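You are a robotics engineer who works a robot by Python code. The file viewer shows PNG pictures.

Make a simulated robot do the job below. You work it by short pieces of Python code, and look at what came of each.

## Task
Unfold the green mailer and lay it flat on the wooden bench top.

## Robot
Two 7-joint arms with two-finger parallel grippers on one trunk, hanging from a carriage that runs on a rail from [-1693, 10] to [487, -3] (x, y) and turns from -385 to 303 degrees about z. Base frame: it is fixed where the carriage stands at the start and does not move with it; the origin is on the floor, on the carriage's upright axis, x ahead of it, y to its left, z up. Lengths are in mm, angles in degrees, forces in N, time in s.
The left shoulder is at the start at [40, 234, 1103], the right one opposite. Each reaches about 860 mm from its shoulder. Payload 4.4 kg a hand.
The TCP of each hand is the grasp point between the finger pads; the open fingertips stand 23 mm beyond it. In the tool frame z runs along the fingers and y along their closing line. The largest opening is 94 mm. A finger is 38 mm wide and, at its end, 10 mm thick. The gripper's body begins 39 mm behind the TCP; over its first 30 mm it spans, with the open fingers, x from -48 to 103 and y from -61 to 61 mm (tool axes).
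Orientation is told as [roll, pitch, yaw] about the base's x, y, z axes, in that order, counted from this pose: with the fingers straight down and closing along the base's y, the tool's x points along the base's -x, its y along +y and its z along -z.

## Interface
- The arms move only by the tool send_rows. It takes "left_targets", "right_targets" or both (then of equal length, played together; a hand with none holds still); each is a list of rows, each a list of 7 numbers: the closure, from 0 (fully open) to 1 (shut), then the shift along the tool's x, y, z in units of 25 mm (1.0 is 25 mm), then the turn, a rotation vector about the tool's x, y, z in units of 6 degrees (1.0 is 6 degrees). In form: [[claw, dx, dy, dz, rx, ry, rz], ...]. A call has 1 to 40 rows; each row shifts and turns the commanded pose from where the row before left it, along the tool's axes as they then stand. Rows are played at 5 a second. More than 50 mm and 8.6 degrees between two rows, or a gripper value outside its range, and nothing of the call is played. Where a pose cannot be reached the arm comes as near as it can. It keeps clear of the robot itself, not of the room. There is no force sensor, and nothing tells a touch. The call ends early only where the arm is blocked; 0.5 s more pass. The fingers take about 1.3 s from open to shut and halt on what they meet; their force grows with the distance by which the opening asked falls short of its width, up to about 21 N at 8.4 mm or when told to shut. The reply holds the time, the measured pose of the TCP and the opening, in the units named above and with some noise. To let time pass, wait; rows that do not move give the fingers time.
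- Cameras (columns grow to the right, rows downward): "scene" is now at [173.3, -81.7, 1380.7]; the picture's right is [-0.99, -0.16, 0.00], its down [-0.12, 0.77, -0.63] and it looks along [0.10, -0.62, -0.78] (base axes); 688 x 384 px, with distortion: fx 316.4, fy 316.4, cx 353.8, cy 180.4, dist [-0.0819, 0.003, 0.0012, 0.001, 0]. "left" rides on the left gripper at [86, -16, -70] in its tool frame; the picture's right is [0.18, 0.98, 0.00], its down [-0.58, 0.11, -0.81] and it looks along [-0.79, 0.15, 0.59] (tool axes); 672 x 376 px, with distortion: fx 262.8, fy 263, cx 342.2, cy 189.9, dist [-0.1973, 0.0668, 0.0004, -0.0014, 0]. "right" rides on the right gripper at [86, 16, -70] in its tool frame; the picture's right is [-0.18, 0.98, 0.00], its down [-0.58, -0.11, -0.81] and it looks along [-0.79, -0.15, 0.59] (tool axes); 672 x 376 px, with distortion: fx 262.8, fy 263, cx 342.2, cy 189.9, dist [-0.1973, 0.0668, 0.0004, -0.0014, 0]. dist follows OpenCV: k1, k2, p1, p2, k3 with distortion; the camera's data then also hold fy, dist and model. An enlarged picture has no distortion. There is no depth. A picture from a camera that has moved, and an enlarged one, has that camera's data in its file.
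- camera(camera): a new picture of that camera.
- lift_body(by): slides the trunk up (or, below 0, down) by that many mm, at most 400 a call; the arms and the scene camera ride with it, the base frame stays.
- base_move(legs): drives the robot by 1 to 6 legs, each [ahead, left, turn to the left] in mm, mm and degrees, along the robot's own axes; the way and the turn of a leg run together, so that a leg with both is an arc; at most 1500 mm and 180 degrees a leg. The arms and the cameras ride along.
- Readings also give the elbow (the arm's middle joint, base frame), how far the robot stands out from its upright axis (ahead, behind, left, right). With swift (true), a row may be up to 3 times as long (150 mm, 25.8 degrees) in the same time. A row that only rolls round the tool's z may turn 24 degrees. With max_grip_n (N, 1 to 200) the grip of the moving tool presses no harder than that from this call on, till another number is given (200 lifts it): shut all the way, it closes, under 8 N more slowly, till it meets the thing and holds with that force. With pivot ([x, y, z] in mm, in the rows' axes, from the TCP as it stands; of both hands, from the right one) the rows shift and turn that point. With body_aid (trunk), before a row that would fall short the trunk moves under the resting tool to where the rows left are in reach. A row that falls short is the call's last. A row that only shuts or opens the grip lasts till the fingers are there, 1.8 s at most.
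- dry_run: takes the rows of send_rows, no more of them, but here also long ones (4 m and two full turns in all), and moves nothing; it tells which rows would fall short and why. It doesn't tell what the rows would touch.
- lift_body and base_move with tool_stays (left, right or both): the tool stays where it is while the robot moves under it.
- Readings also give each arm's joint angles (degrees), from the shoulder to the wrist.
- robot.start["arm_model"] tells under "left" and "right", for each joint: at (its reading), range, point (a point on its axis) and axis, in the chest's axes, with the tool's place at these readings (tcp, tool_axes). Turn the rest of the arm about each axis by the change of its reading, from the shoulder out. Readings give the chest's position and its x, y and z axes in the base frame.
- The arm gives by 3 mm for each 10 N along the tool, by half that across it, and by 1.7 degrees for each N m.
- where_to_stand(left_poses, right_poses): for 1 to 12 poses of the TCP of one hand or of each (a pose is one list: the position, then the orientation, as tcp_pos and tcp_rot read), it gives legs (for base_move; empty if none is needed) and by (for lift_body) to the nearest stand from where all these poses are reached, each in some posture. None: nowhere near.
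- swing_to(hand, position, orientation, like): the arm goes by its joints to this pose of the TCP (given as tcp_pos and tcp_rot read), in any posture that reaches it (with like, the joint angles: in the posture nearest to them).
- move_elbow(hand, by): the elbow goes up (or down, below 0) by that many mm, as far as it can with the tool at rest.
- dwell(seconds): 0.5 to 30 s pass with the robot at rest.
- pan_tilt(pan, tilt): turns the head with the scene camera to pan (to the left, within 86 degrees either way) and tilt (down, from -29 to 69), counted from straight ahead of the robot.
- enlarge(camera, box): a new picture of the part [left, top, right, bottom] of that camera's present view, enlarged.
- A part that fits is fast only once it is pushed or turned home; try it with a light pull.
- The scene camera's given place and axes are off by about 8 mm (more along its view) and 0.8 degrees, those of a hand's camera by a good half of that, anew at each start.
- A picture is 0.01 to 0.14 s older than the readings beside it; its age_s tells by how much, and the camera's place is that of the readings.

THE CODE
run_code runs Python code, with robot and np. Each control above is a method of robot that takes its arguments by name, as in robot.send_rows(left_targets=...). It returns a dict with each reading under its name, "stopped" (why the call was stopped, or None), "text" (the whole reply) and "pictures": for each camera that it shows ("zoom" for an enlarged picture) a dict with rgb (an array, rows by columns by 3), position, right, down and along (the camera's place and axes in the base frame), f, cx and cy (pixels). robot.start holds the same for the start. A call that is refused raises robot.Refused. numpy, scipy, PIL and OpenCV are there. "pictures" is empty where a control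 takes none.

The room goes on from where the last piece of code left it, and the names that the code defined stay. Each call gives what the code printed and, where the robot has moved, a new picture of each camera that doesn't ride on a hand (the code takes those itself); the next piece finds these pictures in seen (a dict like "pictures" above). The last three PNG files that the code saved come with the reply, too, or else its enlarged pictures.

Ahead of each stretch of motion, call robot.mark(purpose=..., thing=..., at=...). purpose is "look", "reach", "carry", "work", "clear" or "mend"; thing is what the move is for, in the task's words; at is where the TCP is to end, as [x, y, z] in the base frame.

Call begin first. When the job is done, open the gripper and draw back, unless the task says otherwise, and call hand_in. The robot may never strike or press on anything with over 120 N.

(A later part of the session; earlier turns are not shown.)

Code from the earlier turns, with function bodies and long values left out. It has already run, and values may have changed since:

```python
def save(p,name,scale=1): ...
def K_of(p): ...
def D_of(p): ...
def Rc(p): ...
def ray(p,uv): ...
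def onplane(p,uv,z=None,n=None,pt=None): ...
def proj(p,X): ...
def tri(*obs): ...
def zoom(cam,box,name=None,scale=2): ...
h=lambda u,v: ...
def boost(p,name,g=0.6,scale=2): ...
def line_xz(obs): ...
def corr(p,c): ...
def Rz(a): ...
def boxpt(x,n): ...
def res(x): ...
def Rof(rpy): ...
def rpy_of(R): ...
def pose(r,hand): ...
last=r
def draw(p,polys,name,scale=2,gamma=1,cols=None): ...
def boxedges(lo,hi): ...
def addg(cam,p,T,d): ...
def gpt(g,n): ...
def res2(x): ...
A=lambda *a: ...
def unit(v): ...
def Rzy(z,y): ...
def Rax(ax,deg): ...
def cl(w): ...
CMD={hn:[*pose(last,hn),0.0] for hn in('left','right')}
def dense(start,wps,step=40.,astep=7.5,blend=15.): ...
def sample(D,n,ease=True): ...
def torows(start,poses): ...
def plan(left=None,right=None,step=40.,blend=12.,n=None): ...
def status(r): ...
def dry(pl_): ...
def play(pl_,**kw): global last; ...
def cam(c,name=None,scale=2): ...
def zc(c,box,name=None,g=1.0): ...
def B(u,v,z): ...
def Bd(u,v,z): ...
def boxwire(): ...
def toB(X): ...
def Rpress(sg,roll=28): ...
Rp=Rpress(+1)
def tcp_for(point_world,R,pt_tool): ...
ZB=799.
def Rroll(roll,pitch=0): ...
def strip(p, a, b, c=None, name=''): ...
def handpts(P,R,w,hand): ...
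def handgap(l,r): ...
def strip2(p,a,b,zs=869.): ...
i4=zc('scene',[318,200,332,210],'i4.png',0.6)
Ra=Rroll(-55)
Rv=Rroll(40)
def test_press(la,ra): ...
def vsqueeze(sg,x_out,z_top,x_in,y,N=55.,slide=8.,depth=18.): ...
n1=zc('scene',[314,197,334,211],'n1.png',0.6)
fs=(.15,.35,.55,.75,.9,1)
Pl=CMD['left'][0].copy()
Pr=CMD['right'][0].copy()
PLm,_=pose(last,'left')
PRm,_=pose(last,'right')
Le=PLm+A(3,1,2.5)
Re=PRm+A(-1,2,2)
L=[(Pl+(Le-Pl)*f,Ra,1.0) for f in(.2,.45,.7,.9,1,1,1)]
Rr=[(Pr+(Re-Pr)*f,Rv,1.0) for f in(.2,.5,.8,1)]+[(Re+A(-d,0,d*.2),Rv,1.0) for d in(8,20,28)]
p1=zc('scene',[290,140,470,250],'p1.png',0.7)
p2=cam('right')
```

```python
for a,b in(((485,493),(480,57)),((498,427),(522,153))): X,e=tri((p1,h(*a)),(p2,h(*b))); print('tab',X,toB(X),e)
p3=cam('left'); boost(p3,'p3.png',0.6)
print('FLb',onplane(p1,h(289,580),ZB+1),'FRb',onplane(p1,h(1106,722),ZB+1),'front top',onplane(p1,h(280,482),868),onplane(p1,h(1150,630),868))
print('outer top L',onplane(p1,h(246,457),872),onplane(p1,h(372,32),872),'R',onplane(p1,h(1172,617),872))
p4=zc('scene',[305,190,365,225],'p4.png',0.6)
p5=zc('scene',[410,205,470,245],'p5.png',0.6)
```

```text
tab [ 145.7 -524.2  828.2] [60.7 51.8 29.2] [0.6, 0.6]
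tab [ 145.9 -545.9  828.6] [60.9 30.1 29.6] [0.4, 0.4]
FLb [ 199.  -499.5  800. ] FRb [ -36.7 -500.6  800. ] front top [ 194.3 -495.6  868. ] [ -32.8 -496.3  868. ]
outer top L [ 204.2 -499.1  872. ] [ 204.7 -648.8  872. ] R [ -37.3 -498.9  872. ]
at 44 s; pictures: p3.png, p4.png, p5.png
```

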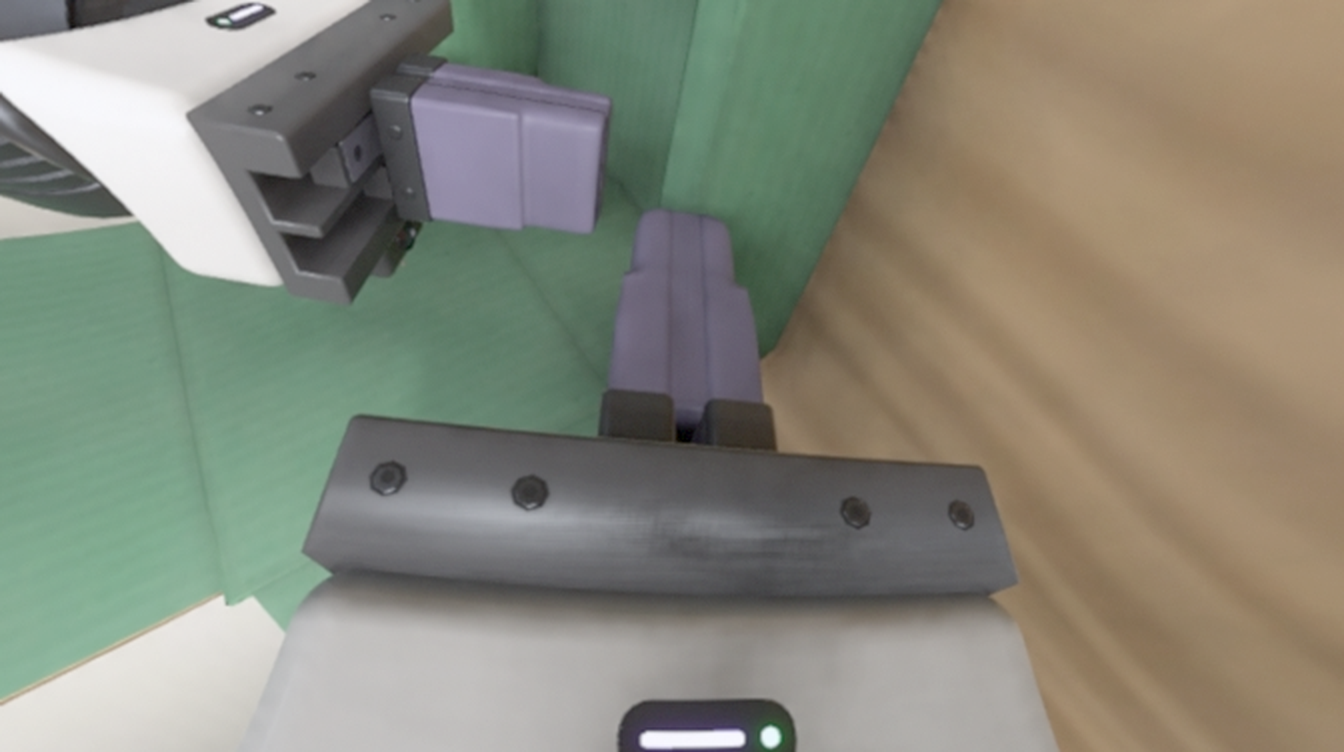

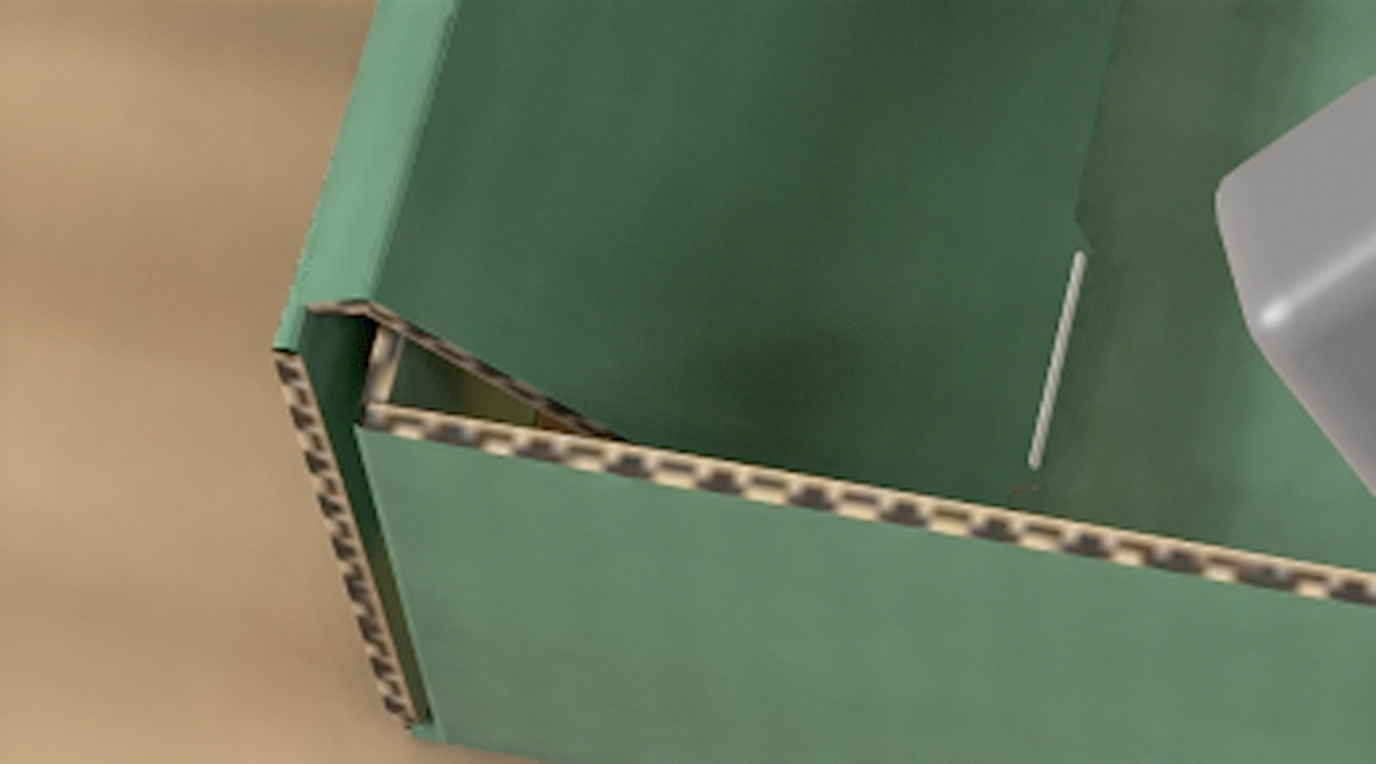

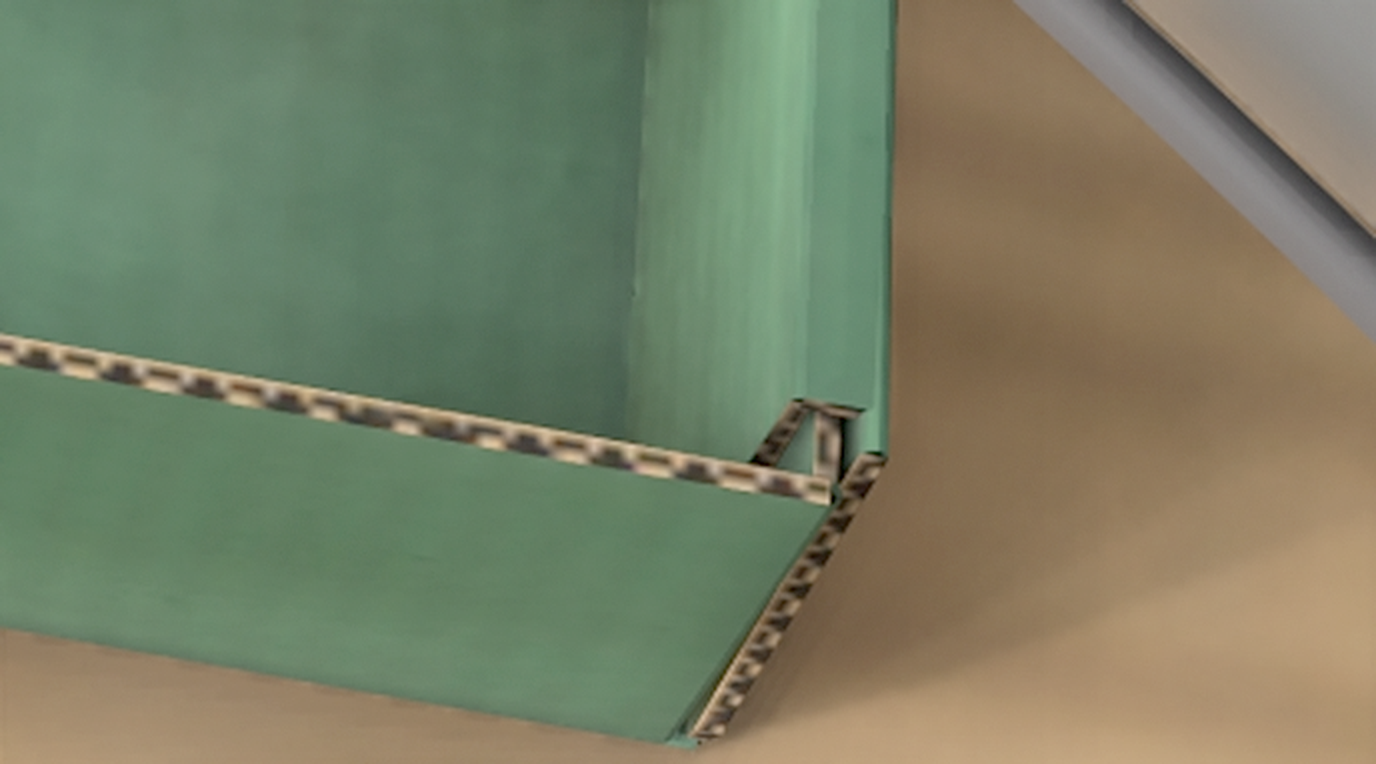

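```python
ZB=800.;BC=A(81,-575,ZB)
Q0,Q1=[onplane(p4,h(*q),n=[0,1,0],pt=[0,-505,0]) for q in((370,300),(307,305))]; print(Q0,Q1,np.degrees(np.arctan2((Q0-Q1)[2],-(Q0-Q1)[0])))
def XZ(x,z,y): return A(x,y,z)
Rh=Rroll(-25); Ph=tcp_for(A(199.5,-572,877),Rh,(0,-3,23))
R48=Rroll(48); cn=(0,10,23); yv=-557.
Lw=[(CMD['left'][0]+A(3,0,9),Rroll(-48),1.0,10),(Ph+A(2,0,9),Rh,1.0,10),(Ph+A(0,0,-2.5),Rh,1.0,6)]
Rw=[(tcp_for(A(139,yv,850),Rroll(44),cn),Rroll(44),1.0,20),(tcp_for(A(136,yv,822),R48,cn),R48,1.0,16),(tcp_for(A(155,yv,820),R48,cn),R48,1.0,10)]
pl_=plan(left=Lw,right=Rw,blend=3,n=9)
for l,r in zip(pl_['left'],pl_['right']): print(l[0]+l[1]@A(0,0,23),r[0]+r[1]@A(*cn),round(handgap(l,r)))
dry(pl_)
```

```text
[ 197.8 -505.   872.2] [ 203.6 -505.   869.4] 25.65626936142598
[ 204.8 -573.2  875.9] [ 160.8 -568.2  867.3] 41
[ 207.6 -573.2  880.2] [ 150.8 -563.1  859.4] 57
[ 206.9 -572.9  881.1] [ 141.1 -558.1  851.4] 69
[ 206.  -572.7  881.9] [ 138.1 -557.   841.4] 76
[ 205.3 -572.4  882.8] [ 136.9 -557.   830.7] 81
[ 204.6 -572.2  883.9] [ 138.  -557.   822.4] 80
[ 203.8 -572.   882.2] [ 144.4 -557.   821.1] 72
[ 202.8 -572.   876.4] [ 151.5 -557.   820.4] 65
[ 202.2 -572.   873.2] [ 155. -557.  820.] 61
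DRY 9 rows: every row is in reach
at 44 s; pictures: scene
```

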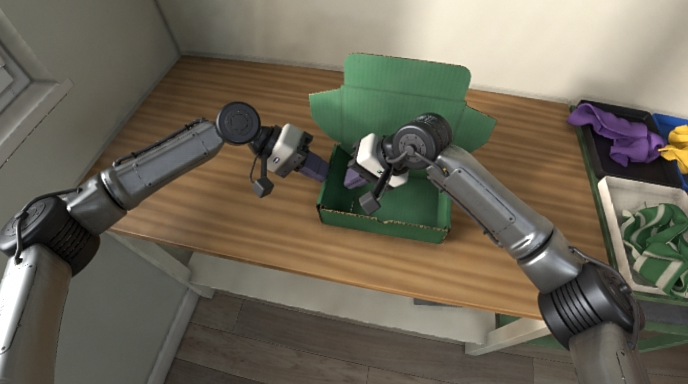

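```python
Lw[-1]=(Ph+A(0,0,-4.5),Rh,1.0,6)
pl_=plan(left=Lw,right=Rw,blend=3,n=9)
robot.mark(purpose='reach',thing='green mailer, left inner wall',at=Rw[-1][0].tolist())
play(pl_)
q1=cam('right'); boost(q1,'q1.png',0.6)
q2=zc('scene',[290,140,470,250],'q2.png',0.7)
q3=zc('left',[240,0,440,160],'q3.png',0.6)
```

```text
left [ 212.8 -570.9  895.4] rpy [-25.   -0.2 -89.9] open 0.1 err [0.9 1.1 3.3] 0.2 deg elbow [519.6, -349.7, 1045.3] q [78.1, 39.7, -82.2, 92.2, 96.5, -70.7, 50.0]
right [ 129.7 -557.7  828.1] rpy [ 48.1  -0.3 -90. ] open 0.1 err [-1.5 -0.7  0.1] 0.3 deg elbow [-237.3, -345.2, 897.7] q [54.1, 15.5, -61.2, 82.0, -97.2, 61.5, -131.8]
t 45.8 stopped None chest [74.4, -1.2, 1104.3]
at 46 s; pictures: scene, q1.png, q2.png, q3.png
```

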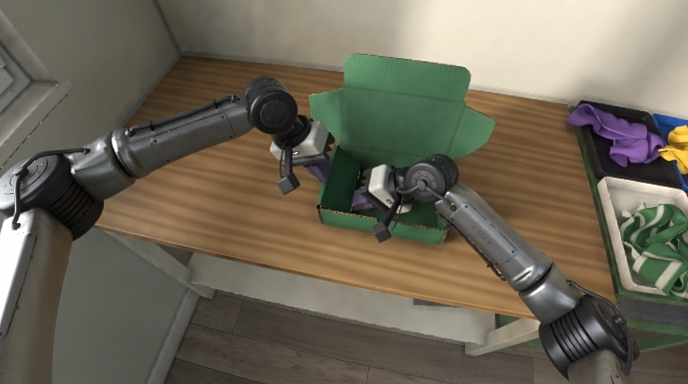

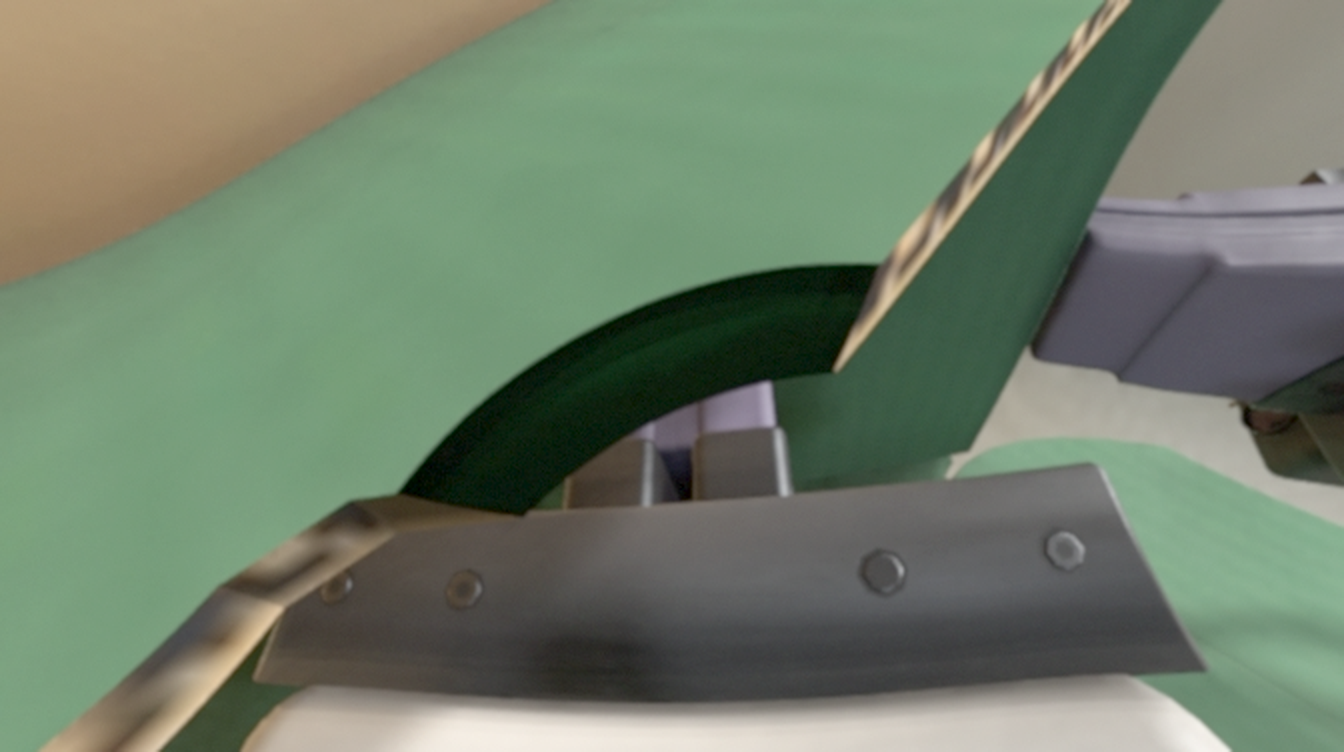

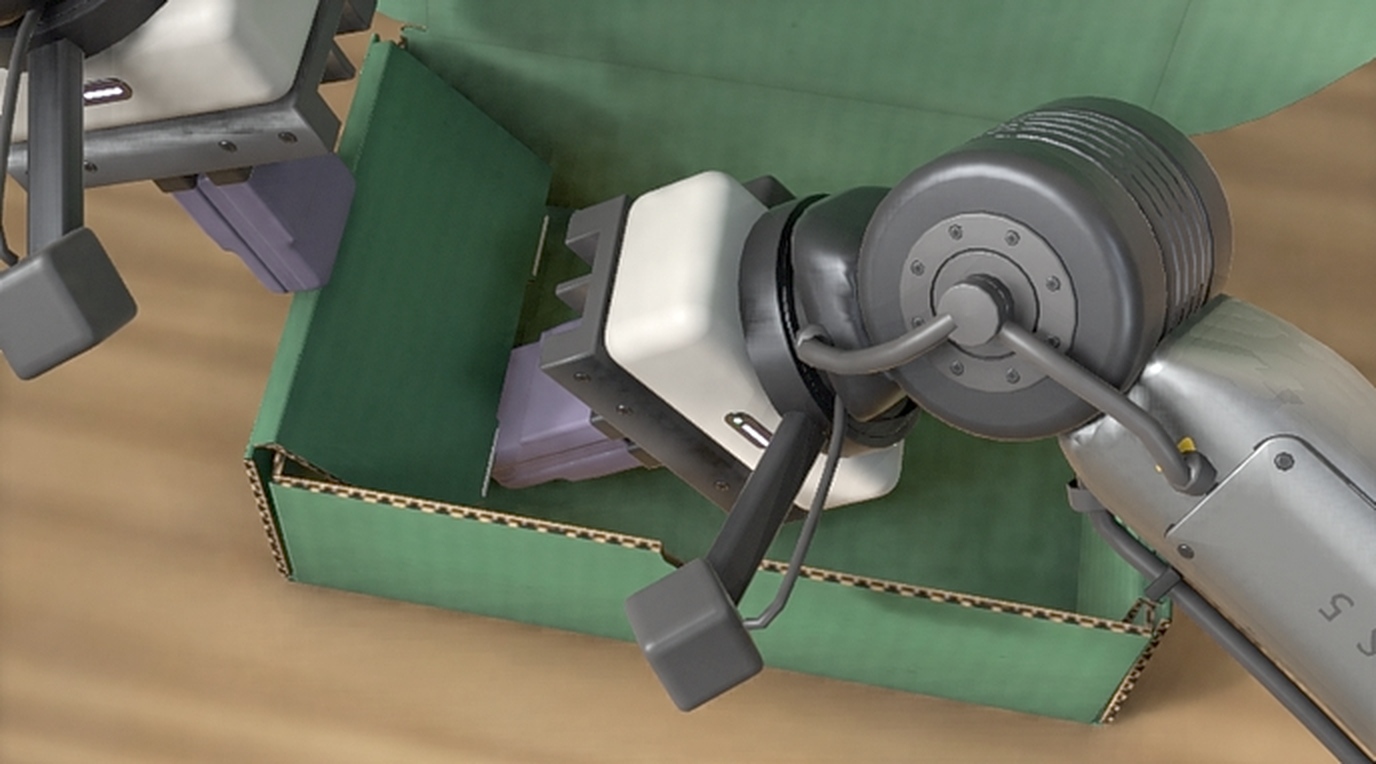

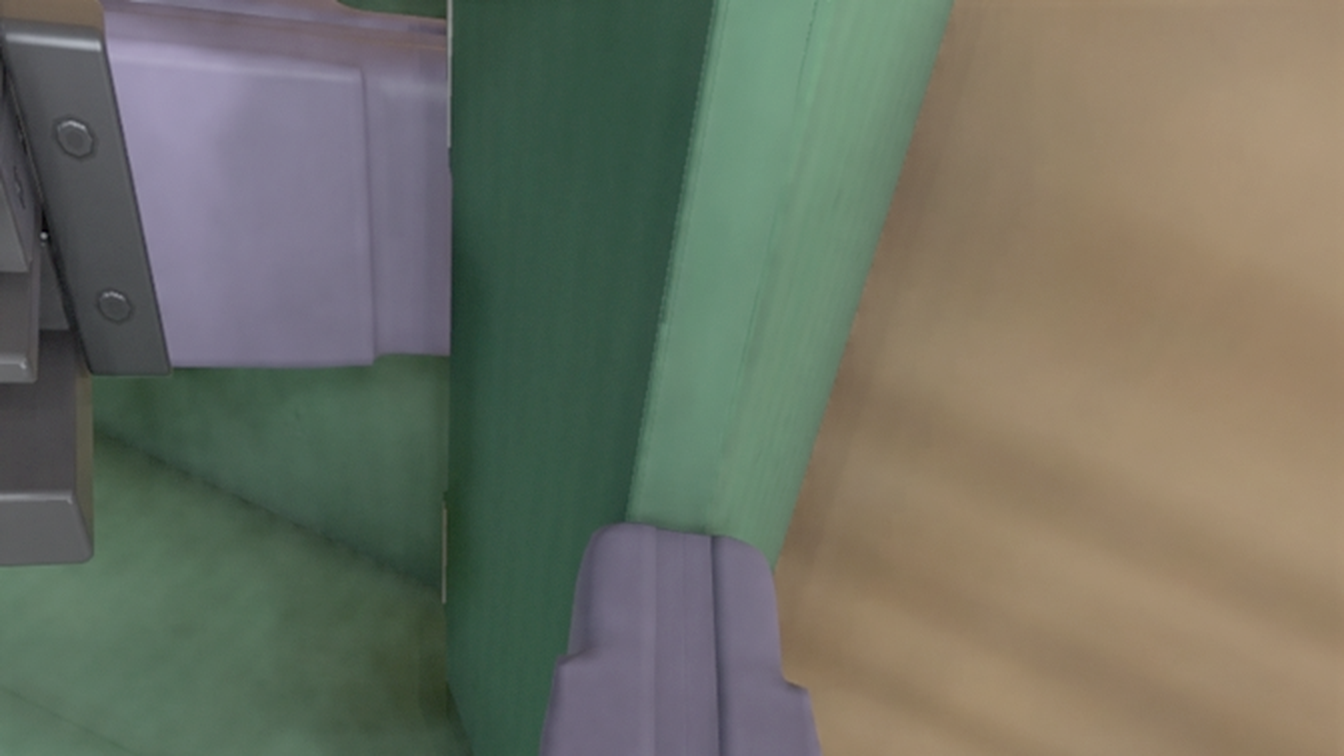

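```python
def scoop_path(sg,Cx,Cz,y,phi0,rad=69.3):
    out=[]
    for dphi,roll,dr in((1,50,-1.5),(6,53,-2.5),(13,56,-3),(22,58,-3),(32,58,-3.5),(43,57,-4),(55,55,-5),(67,52,-6),(78,49,-7),(88,47,-8),(94,46,-8)):
        ph=np.radians(phi0+dphi*(146-phi0)/97); R=Rroll(roll*sg)
        pt=A(Cx-sg*(rad+dr)*np.sin(ph),y,Cz-(rad+dr)*np.cos(ph))
        out.append((tcp_for(pt,R,(0,10*sg,12)),R,1.0))
    return out
Rr=scoop_path(+1,198.5,874,yv,49)
for r_ in Rr:
    W=r_[0]-r_[1][:,2]*162; c=r_[0]+r_[1]@A(*cn)
    print(r_[0],'corner phi %.0f r %.0f'%(np.degrees(np.arctan2(198.5-c[0],874-c[2])),np.hypot(198.5-c[0],874-c[2])),'wrist',W,round(handgap(CMD['left'],r_)))
dry({'right':Rr})
```

```text
[ 130.9 -557.   830.5] corner phi 41 r 67 wrist [   6.8 -557.   934.6] 63
[ 128.2 -557.   834.9] corner phi 46 r 64 wrist [  -1.2 -557.   932.4] 62
[ 124.4 -557.   841.3] corner phi 53 r 62 wrist [  -9.9 -557.   931.9] 59
[ 120.3 -557.   850.3] corner phi 63 r 60 wrist [ -17.  -557.   936.1] 56
[ 118.  -557.   861.6] corner phi 74 r 58 wrist [ -19.3 -557.   947.4] 53
[ 117.7 -557.   874.4] corner phi 86 r 56 wrist [ -18.1 -557.   962.7] 51
[ 120.5 -557.   888.2] corner phi 100 r 54 wrist [ -12.2 -557.   981.2] 49
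[ 126.  -557.   901.3] corner phi 114 r 53 wrist [  -1.7 -557.  1001. ] 47
[ 133.1 -557.   911.8] corner phi 126 r 51 wrist [  10.9 -557.  1018.1] 43
[ 141.1 -557.   919.7] corner phi 138 r 50 wrist [  22.6 -557.  1030.2] 37
[ 146.  -557.   924.1] corner phi 145 r 50 wrist [  29.5 -557.  1036.6] 34
DRY 11 rows: every row is in reach
at 46 s; pictures: scene
```

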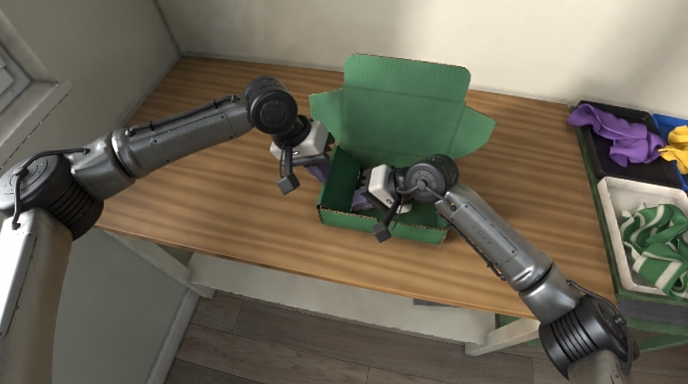

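```python
def scoop_path(sg,Cx,Cz,y,phi0,rad=69.3):
    out=[]
    for dphi,roll,dr in((1,49,-1.5),(6,51,-2.5),(13,53,-3),(22,55,-3),(32,56,-3.5),(43,56,-4),(55,55,-5),(67,52,-6),(78,49,-7),(88,47,-8),(94,46,-8)):
        ph=np.radians(phi0+dphi*(146-phi0)/97); R=Rroll(roll*sg)
        pt=A(Cx-sg*(rad+dr)*np.sin(ph),y,Cz-(rad+dr)*np.cos(ph))
        out.append((tcp_for(pt,R,(0,10*sg,12)),R,1.0))
    return out
Rr=scoop_path(+1,199.5,874,yv,49)
robot.mark(purpose='work',thing='green mailer, left inner wall',at=Rr[-1][0].tolist())
play({'right':Rr})
r1=cam('right'); boost(r1,'r1.png',0.6)
r2=zc('scene',[270,120,470,250],'r2.png',0.7)
r3=cam('left'); boost(r3,'r3.png',0.6)
```

```text
left [ 214.3 -572.4  897.3] rpy [-25.1  -0.3 -89.7] open 0.1 err [ 2.4 -0.4  5.2] 0.4 deg elbow [522.1, -347.5, 1044.5] q [78.2, 39.8, -82.1, 92.2, 96.7, -70.8, 49.9]
right [ 146.1 -558.6  925.2] rpy [ 46.1  -0.4 -90.1] open 0.1 err [-0.9 -1.6  1.1] 0.4 deg elbow [-227.5, -373.6, 947.2] q [62.8, 13.7, -59.7, 85.8, -96.7, 68.6, -121.4]
t 48.4 stopped None chest [74.9, -1.6, 1104.2]
at 49 s; pictures: scene, r1.png, r2.png, r3.png
```

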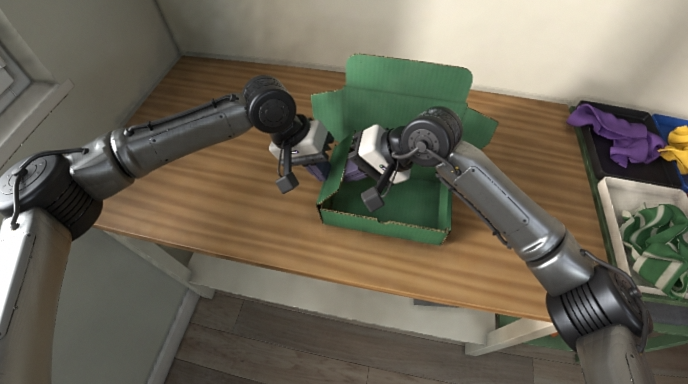

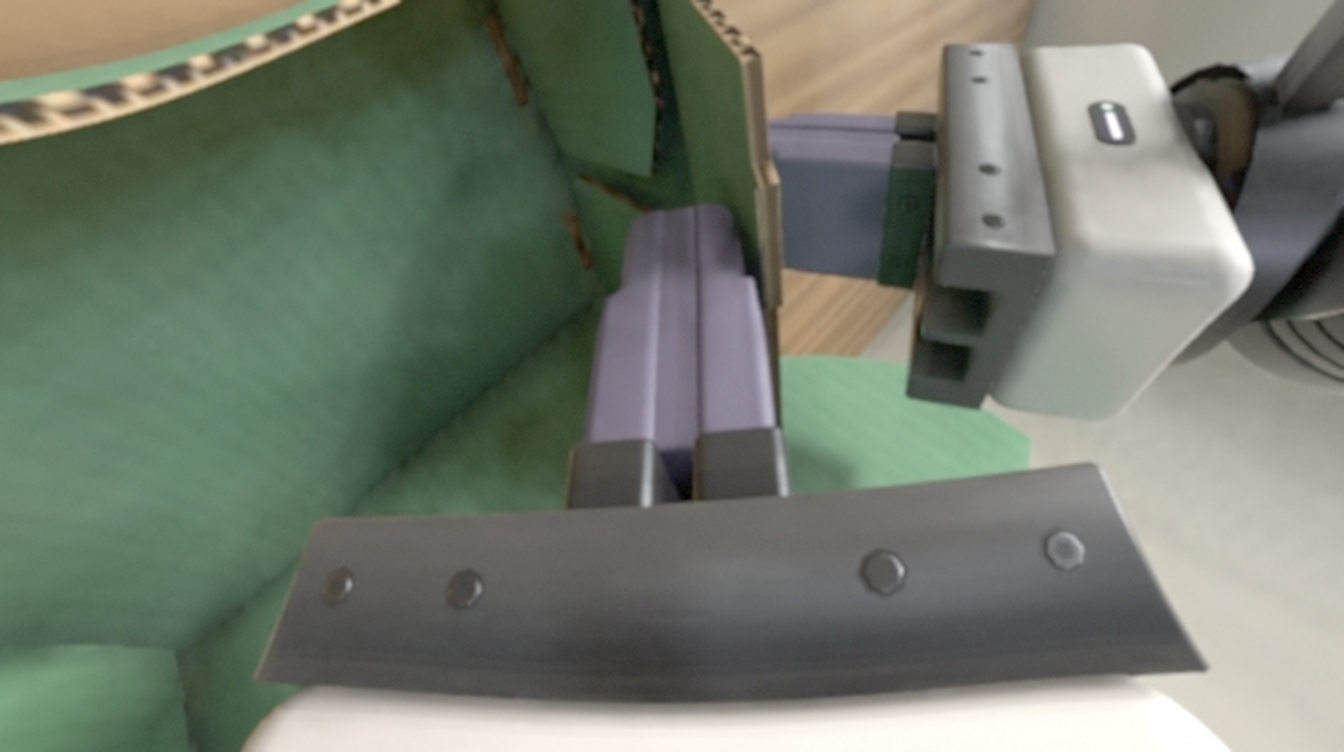

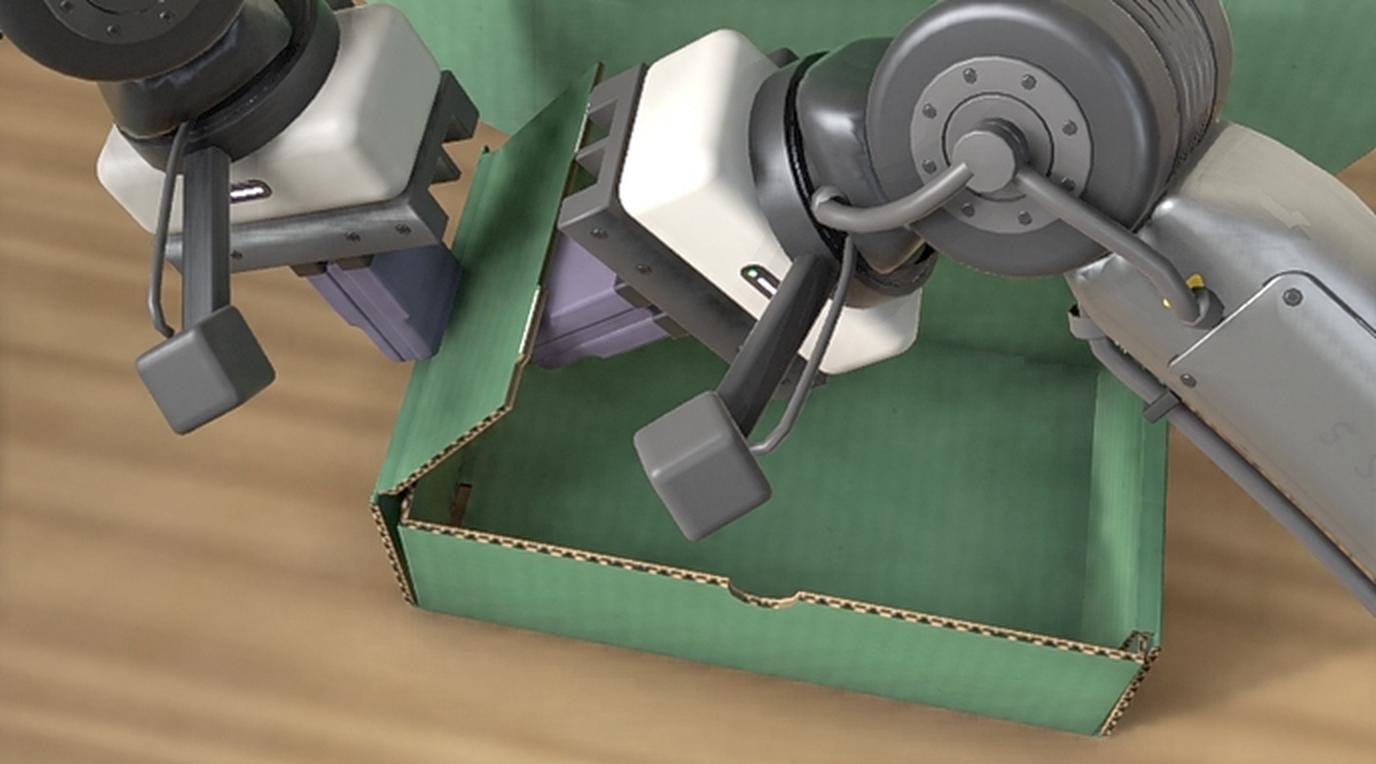

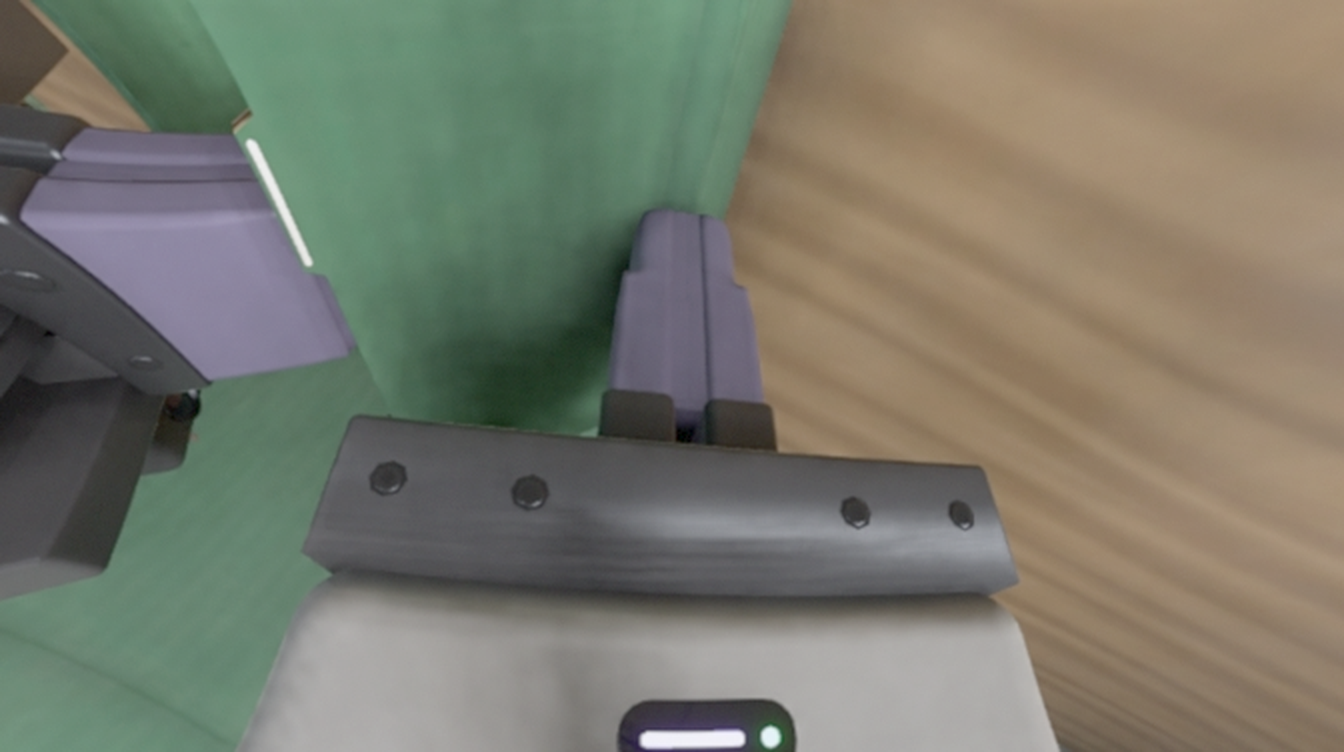

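```python
def tipat(x,y,z,R,pt=(0,0,23)): return tcp_for(A(x,y,z),R,pt)
Rs=Rroll(-8)
Lw=[(tipat(218,-572,895,Rroll(-25)),Rroll(-25),1.0,16),(tipat(238,-572,925,Rroll(-20)),Rroll(-20),1.0,25),(tipat(222,-572,960,Rroll(-14)),Rroll(-14),1.0,28),(tipat(165,-572,958,Rs),Rs,1.0,28)]
Pf=tipat(88,-555,802,Rp,(0,-9.5,22.5))
Rw=[(CMD['right'][0]+A(-8,0,0),Rroll(45),1.0,6),(CMD['right'][0]+A(-45,0,-15),Rroll(40),1.0,25),(Pf+A(-4,0,25),Rp,1.0,25),(Pf+A(0,0,-3),Rp,1.0,12)]
pl_=plan(left=Lw,right=Rw,blend=5)
for l,r_ in zip(pl_['left'],pl_['right']): print(l[0]+l[1]@A(0,0,23),r_[0]+r_[1]@A(*cn),round(handgap(l,r_)))
robot.mark(purpose='reach',thing='green mailer, left side flap',at=Lw[-1][0].tolist())
play(pl_)
s1=cam('left'); boost(s1,'s1.png',0.6)
s2=zc('scene',[270,120,470,250],'s2.png',0.7)
s3=cam('right'); boost(s3,'s3.png',0.6)
```

```text
[ 206.  -572.   876.9] [ 167.6 -557.   915. ] 37
[ 213.4 -572.   888.1] [ 159.6 -557.   913.3] 49
[ 222.6 -572.   901.9] [ 136.7 -557.   903.3] 77
[ 234.2 -572.   919.7] [ 120.3 -556.6  886.3] 109
[ 231.4 -572.   939.5] [ 111.2 -555.8  861.7] 115
[ 220.7 -572.   958.3] [ 102.7 -555.1  837.3] 118
[ 199.1 -572.   959.2] [ 103.  -555.   824.9] 103
[ 176.4 -572.   958.4] [ 104.6 -555.   813.5] 86
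[ 165. -572.  958.] [ 105.5 -555.   807.7] 77
left [ 168.8 -571.   981.4] rpy [ -7.7   0.  -89.8] open 0.1 err [0.6 1.  0.6] 0.4 deg elbow [459.9, -387.6, 1116.5] q [91.5, 29.2, -86.4, 89.6, 95.0, -87.4, 61.4]
right [  82.6 -552.7  826. ] rpy [ 27.9  -0.3 -90.1] open 0.1 err [-3.2  2.3  2.7] 0.3 deg elbow [-255.3, -364.3, 941.1] q [61.3, 18.7, -68.9, 85.3, -103.8, 73.6, -122.1]
t 51.0 stopped None chest [74.6, -0.6, 1106.0]
at 51 s; pictures: scene, s1.png, s2.png, s3.png
```

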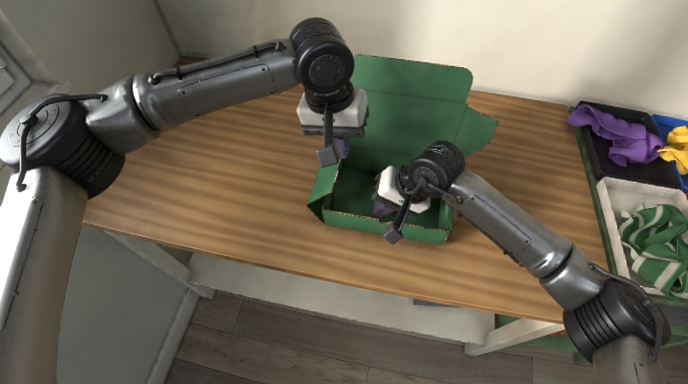

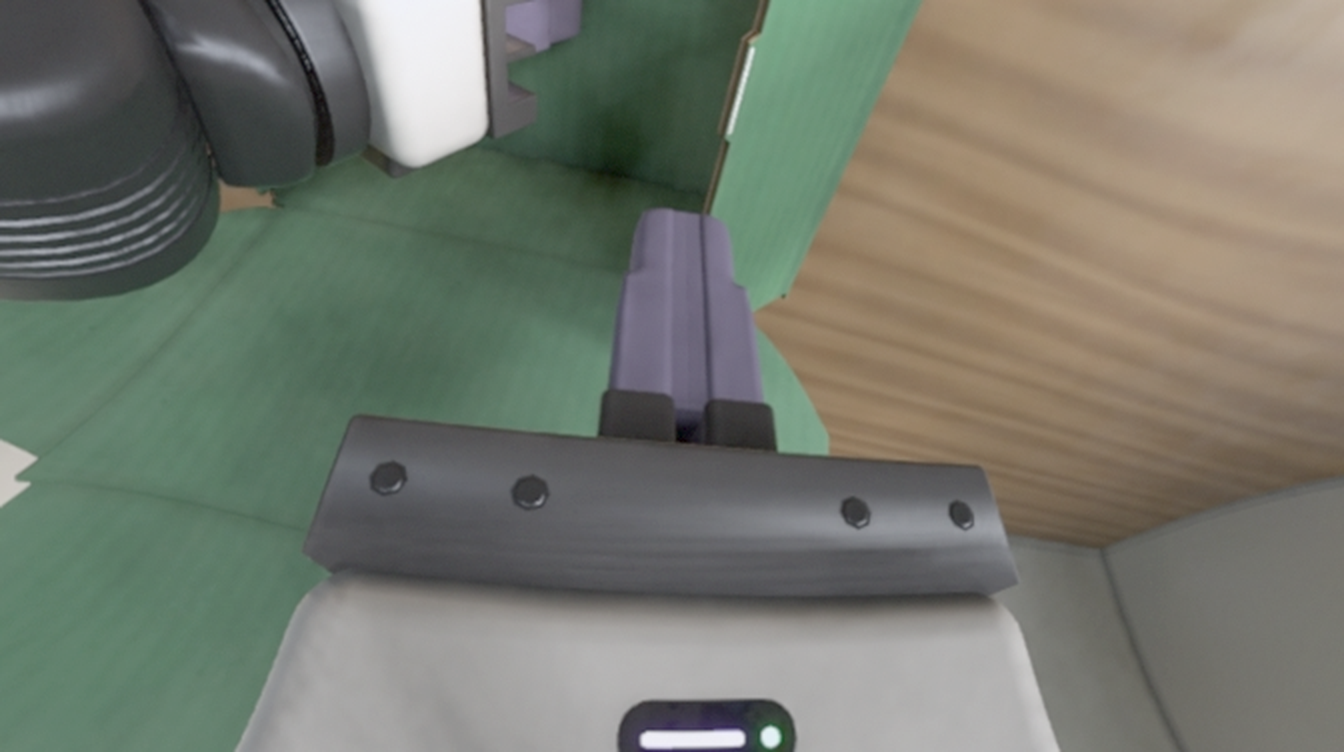

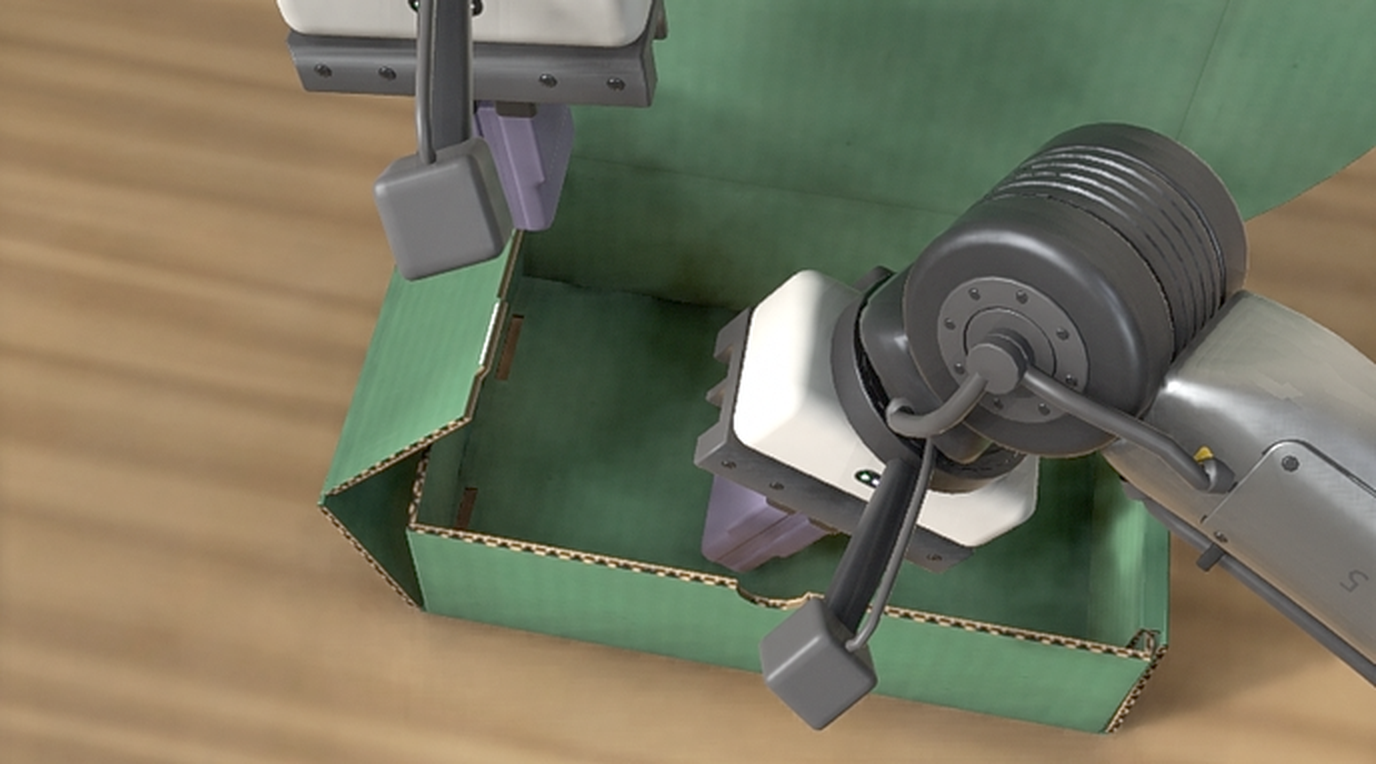

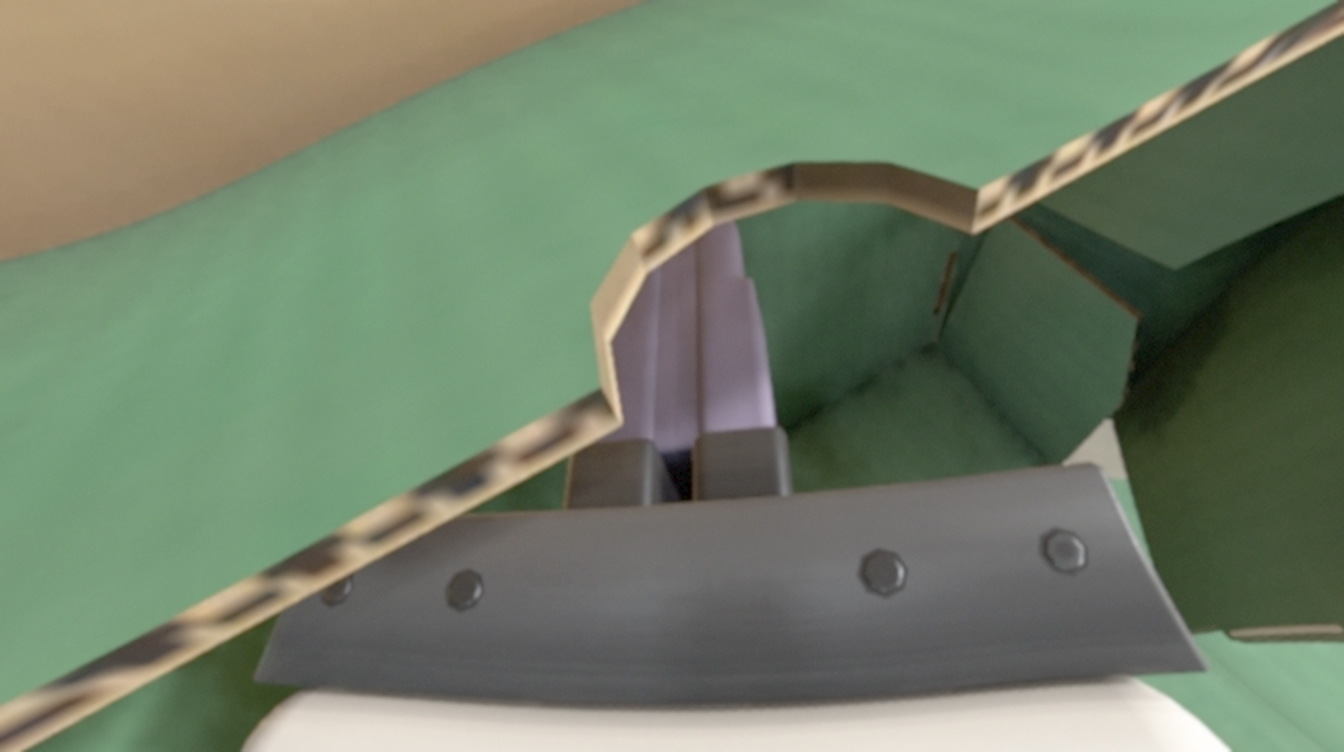

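```python
for a,b in(((483,366),(752,47)),((499,298),(730,133))): X,e=tri((s2,h(*a)),(s1,h(*b))); print('tab',X,e)
for n,q in dict(B=(320,503),C=(330,494),edge=(470,420)).items(): print(n,onplane(s2,h(*q),n=[0,1,0],pt=[0,-498 if n=='B' else -503,0]))
print('FLb',onplane(s2,h(420,608),ZB+1),'FRb',onplane(s2,h(1112,733),ZB+1),'slots',[onplane(s2,h(*q),802) for q in((470,490),(503,379),(518,316))])
```

```text
tab [ 171.9 -528.3  920.2] [0.6, 0.6]
tab [ 171.3 -547.7  928.7] [0.3, 0.3]
B [ 220.7 -498.   872.9]
C [ 219.2 -503.   870.5]
edge [ 169.9 -503.   929.8]
FLb [ 195.4 -501.7  801. ] FRb [ -41.6 -501.1  801. ] slots [array([ 189. , -550.3,  802. ]), array([ 187.8, -599.3,  802. ]), array([ 188.5, -628.6,  802. ])]
at 51 s; pictures: none, as the robot has not moved
```

```python
def sweep_wps(sg,xA,y):
    Rs=Rroll(-8*sg); T=lambda du,z,st:(tipat(xA+sg*du,y,z,Rs),Rs,1.0,st)
    return [T(-48,938,20),T(-48,896,22),T(10,893,25),T(50,875,25),T(85,842,22),T(116,813,16),T(126,804,8),T(127,799.5,4)]
Lw=sweep_wps(+1,195,-573)
pl_=plan(left=Lw,blend=4)
print([ (p+R@A(0,0,23))[[0,2]].round().tolist() for p,R,c in pl_['left']]); print([round(handgap(l,CMD['right'])) for l in pl_['left'][:7]])
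robot.mark(purpose='work',thing='green mailer, left side flap',at=Lw[-1][0].tolist())
play(pl_)
t1=cam('left'); boost(t1,'t1.png',0.7)
t2=zc('scene',[220,120,470,260],'t2.png',0.8)
```

```text
[[159.0, 951.0], [148.0, 936.0], [147.0, 916.0], [149.0, 897.0], [171.0, 895.0], [195.0, 894.0], [217.0, 888.0], [238.0, 878.0], [255.0, 865.0], [270.0, 851.0], [284.0, 838.0], [295.0, 828.0], [306.0, 818.0], [314.0, 810.0], [319.0, 805.0], [321.0, 801.0], [322.0, 800.0]]
[69, 52, 42, 36, 56, 78, 98]
left [ 323.1 -572.1  826.4] rpy [ -8.2   0.1 -90. ] open 0.1 err [-2.1  0.9  4.1] 0.2 deg elbow [551.4, -324.2, 1044.0] q [78.7, 45.8, -91.3, 89.6, 88.0, -74.9, 44.1]
right [  82.9 -552.9  826.1] rpy [ 28.   -0.3 -90.3] open 0.1 err [-2.9  2.1  2.8] 0.4 deg elbow [-255.0, -361.2, 940.8] q [61.6, 18.7, -68.7, 85.6, -103.7, 73.9, -121.8]
t 54.6 stopped None chest [74.5, -0.5, 1100.2]
at 55 s; pictures: scene, t1.png, t2.png
```

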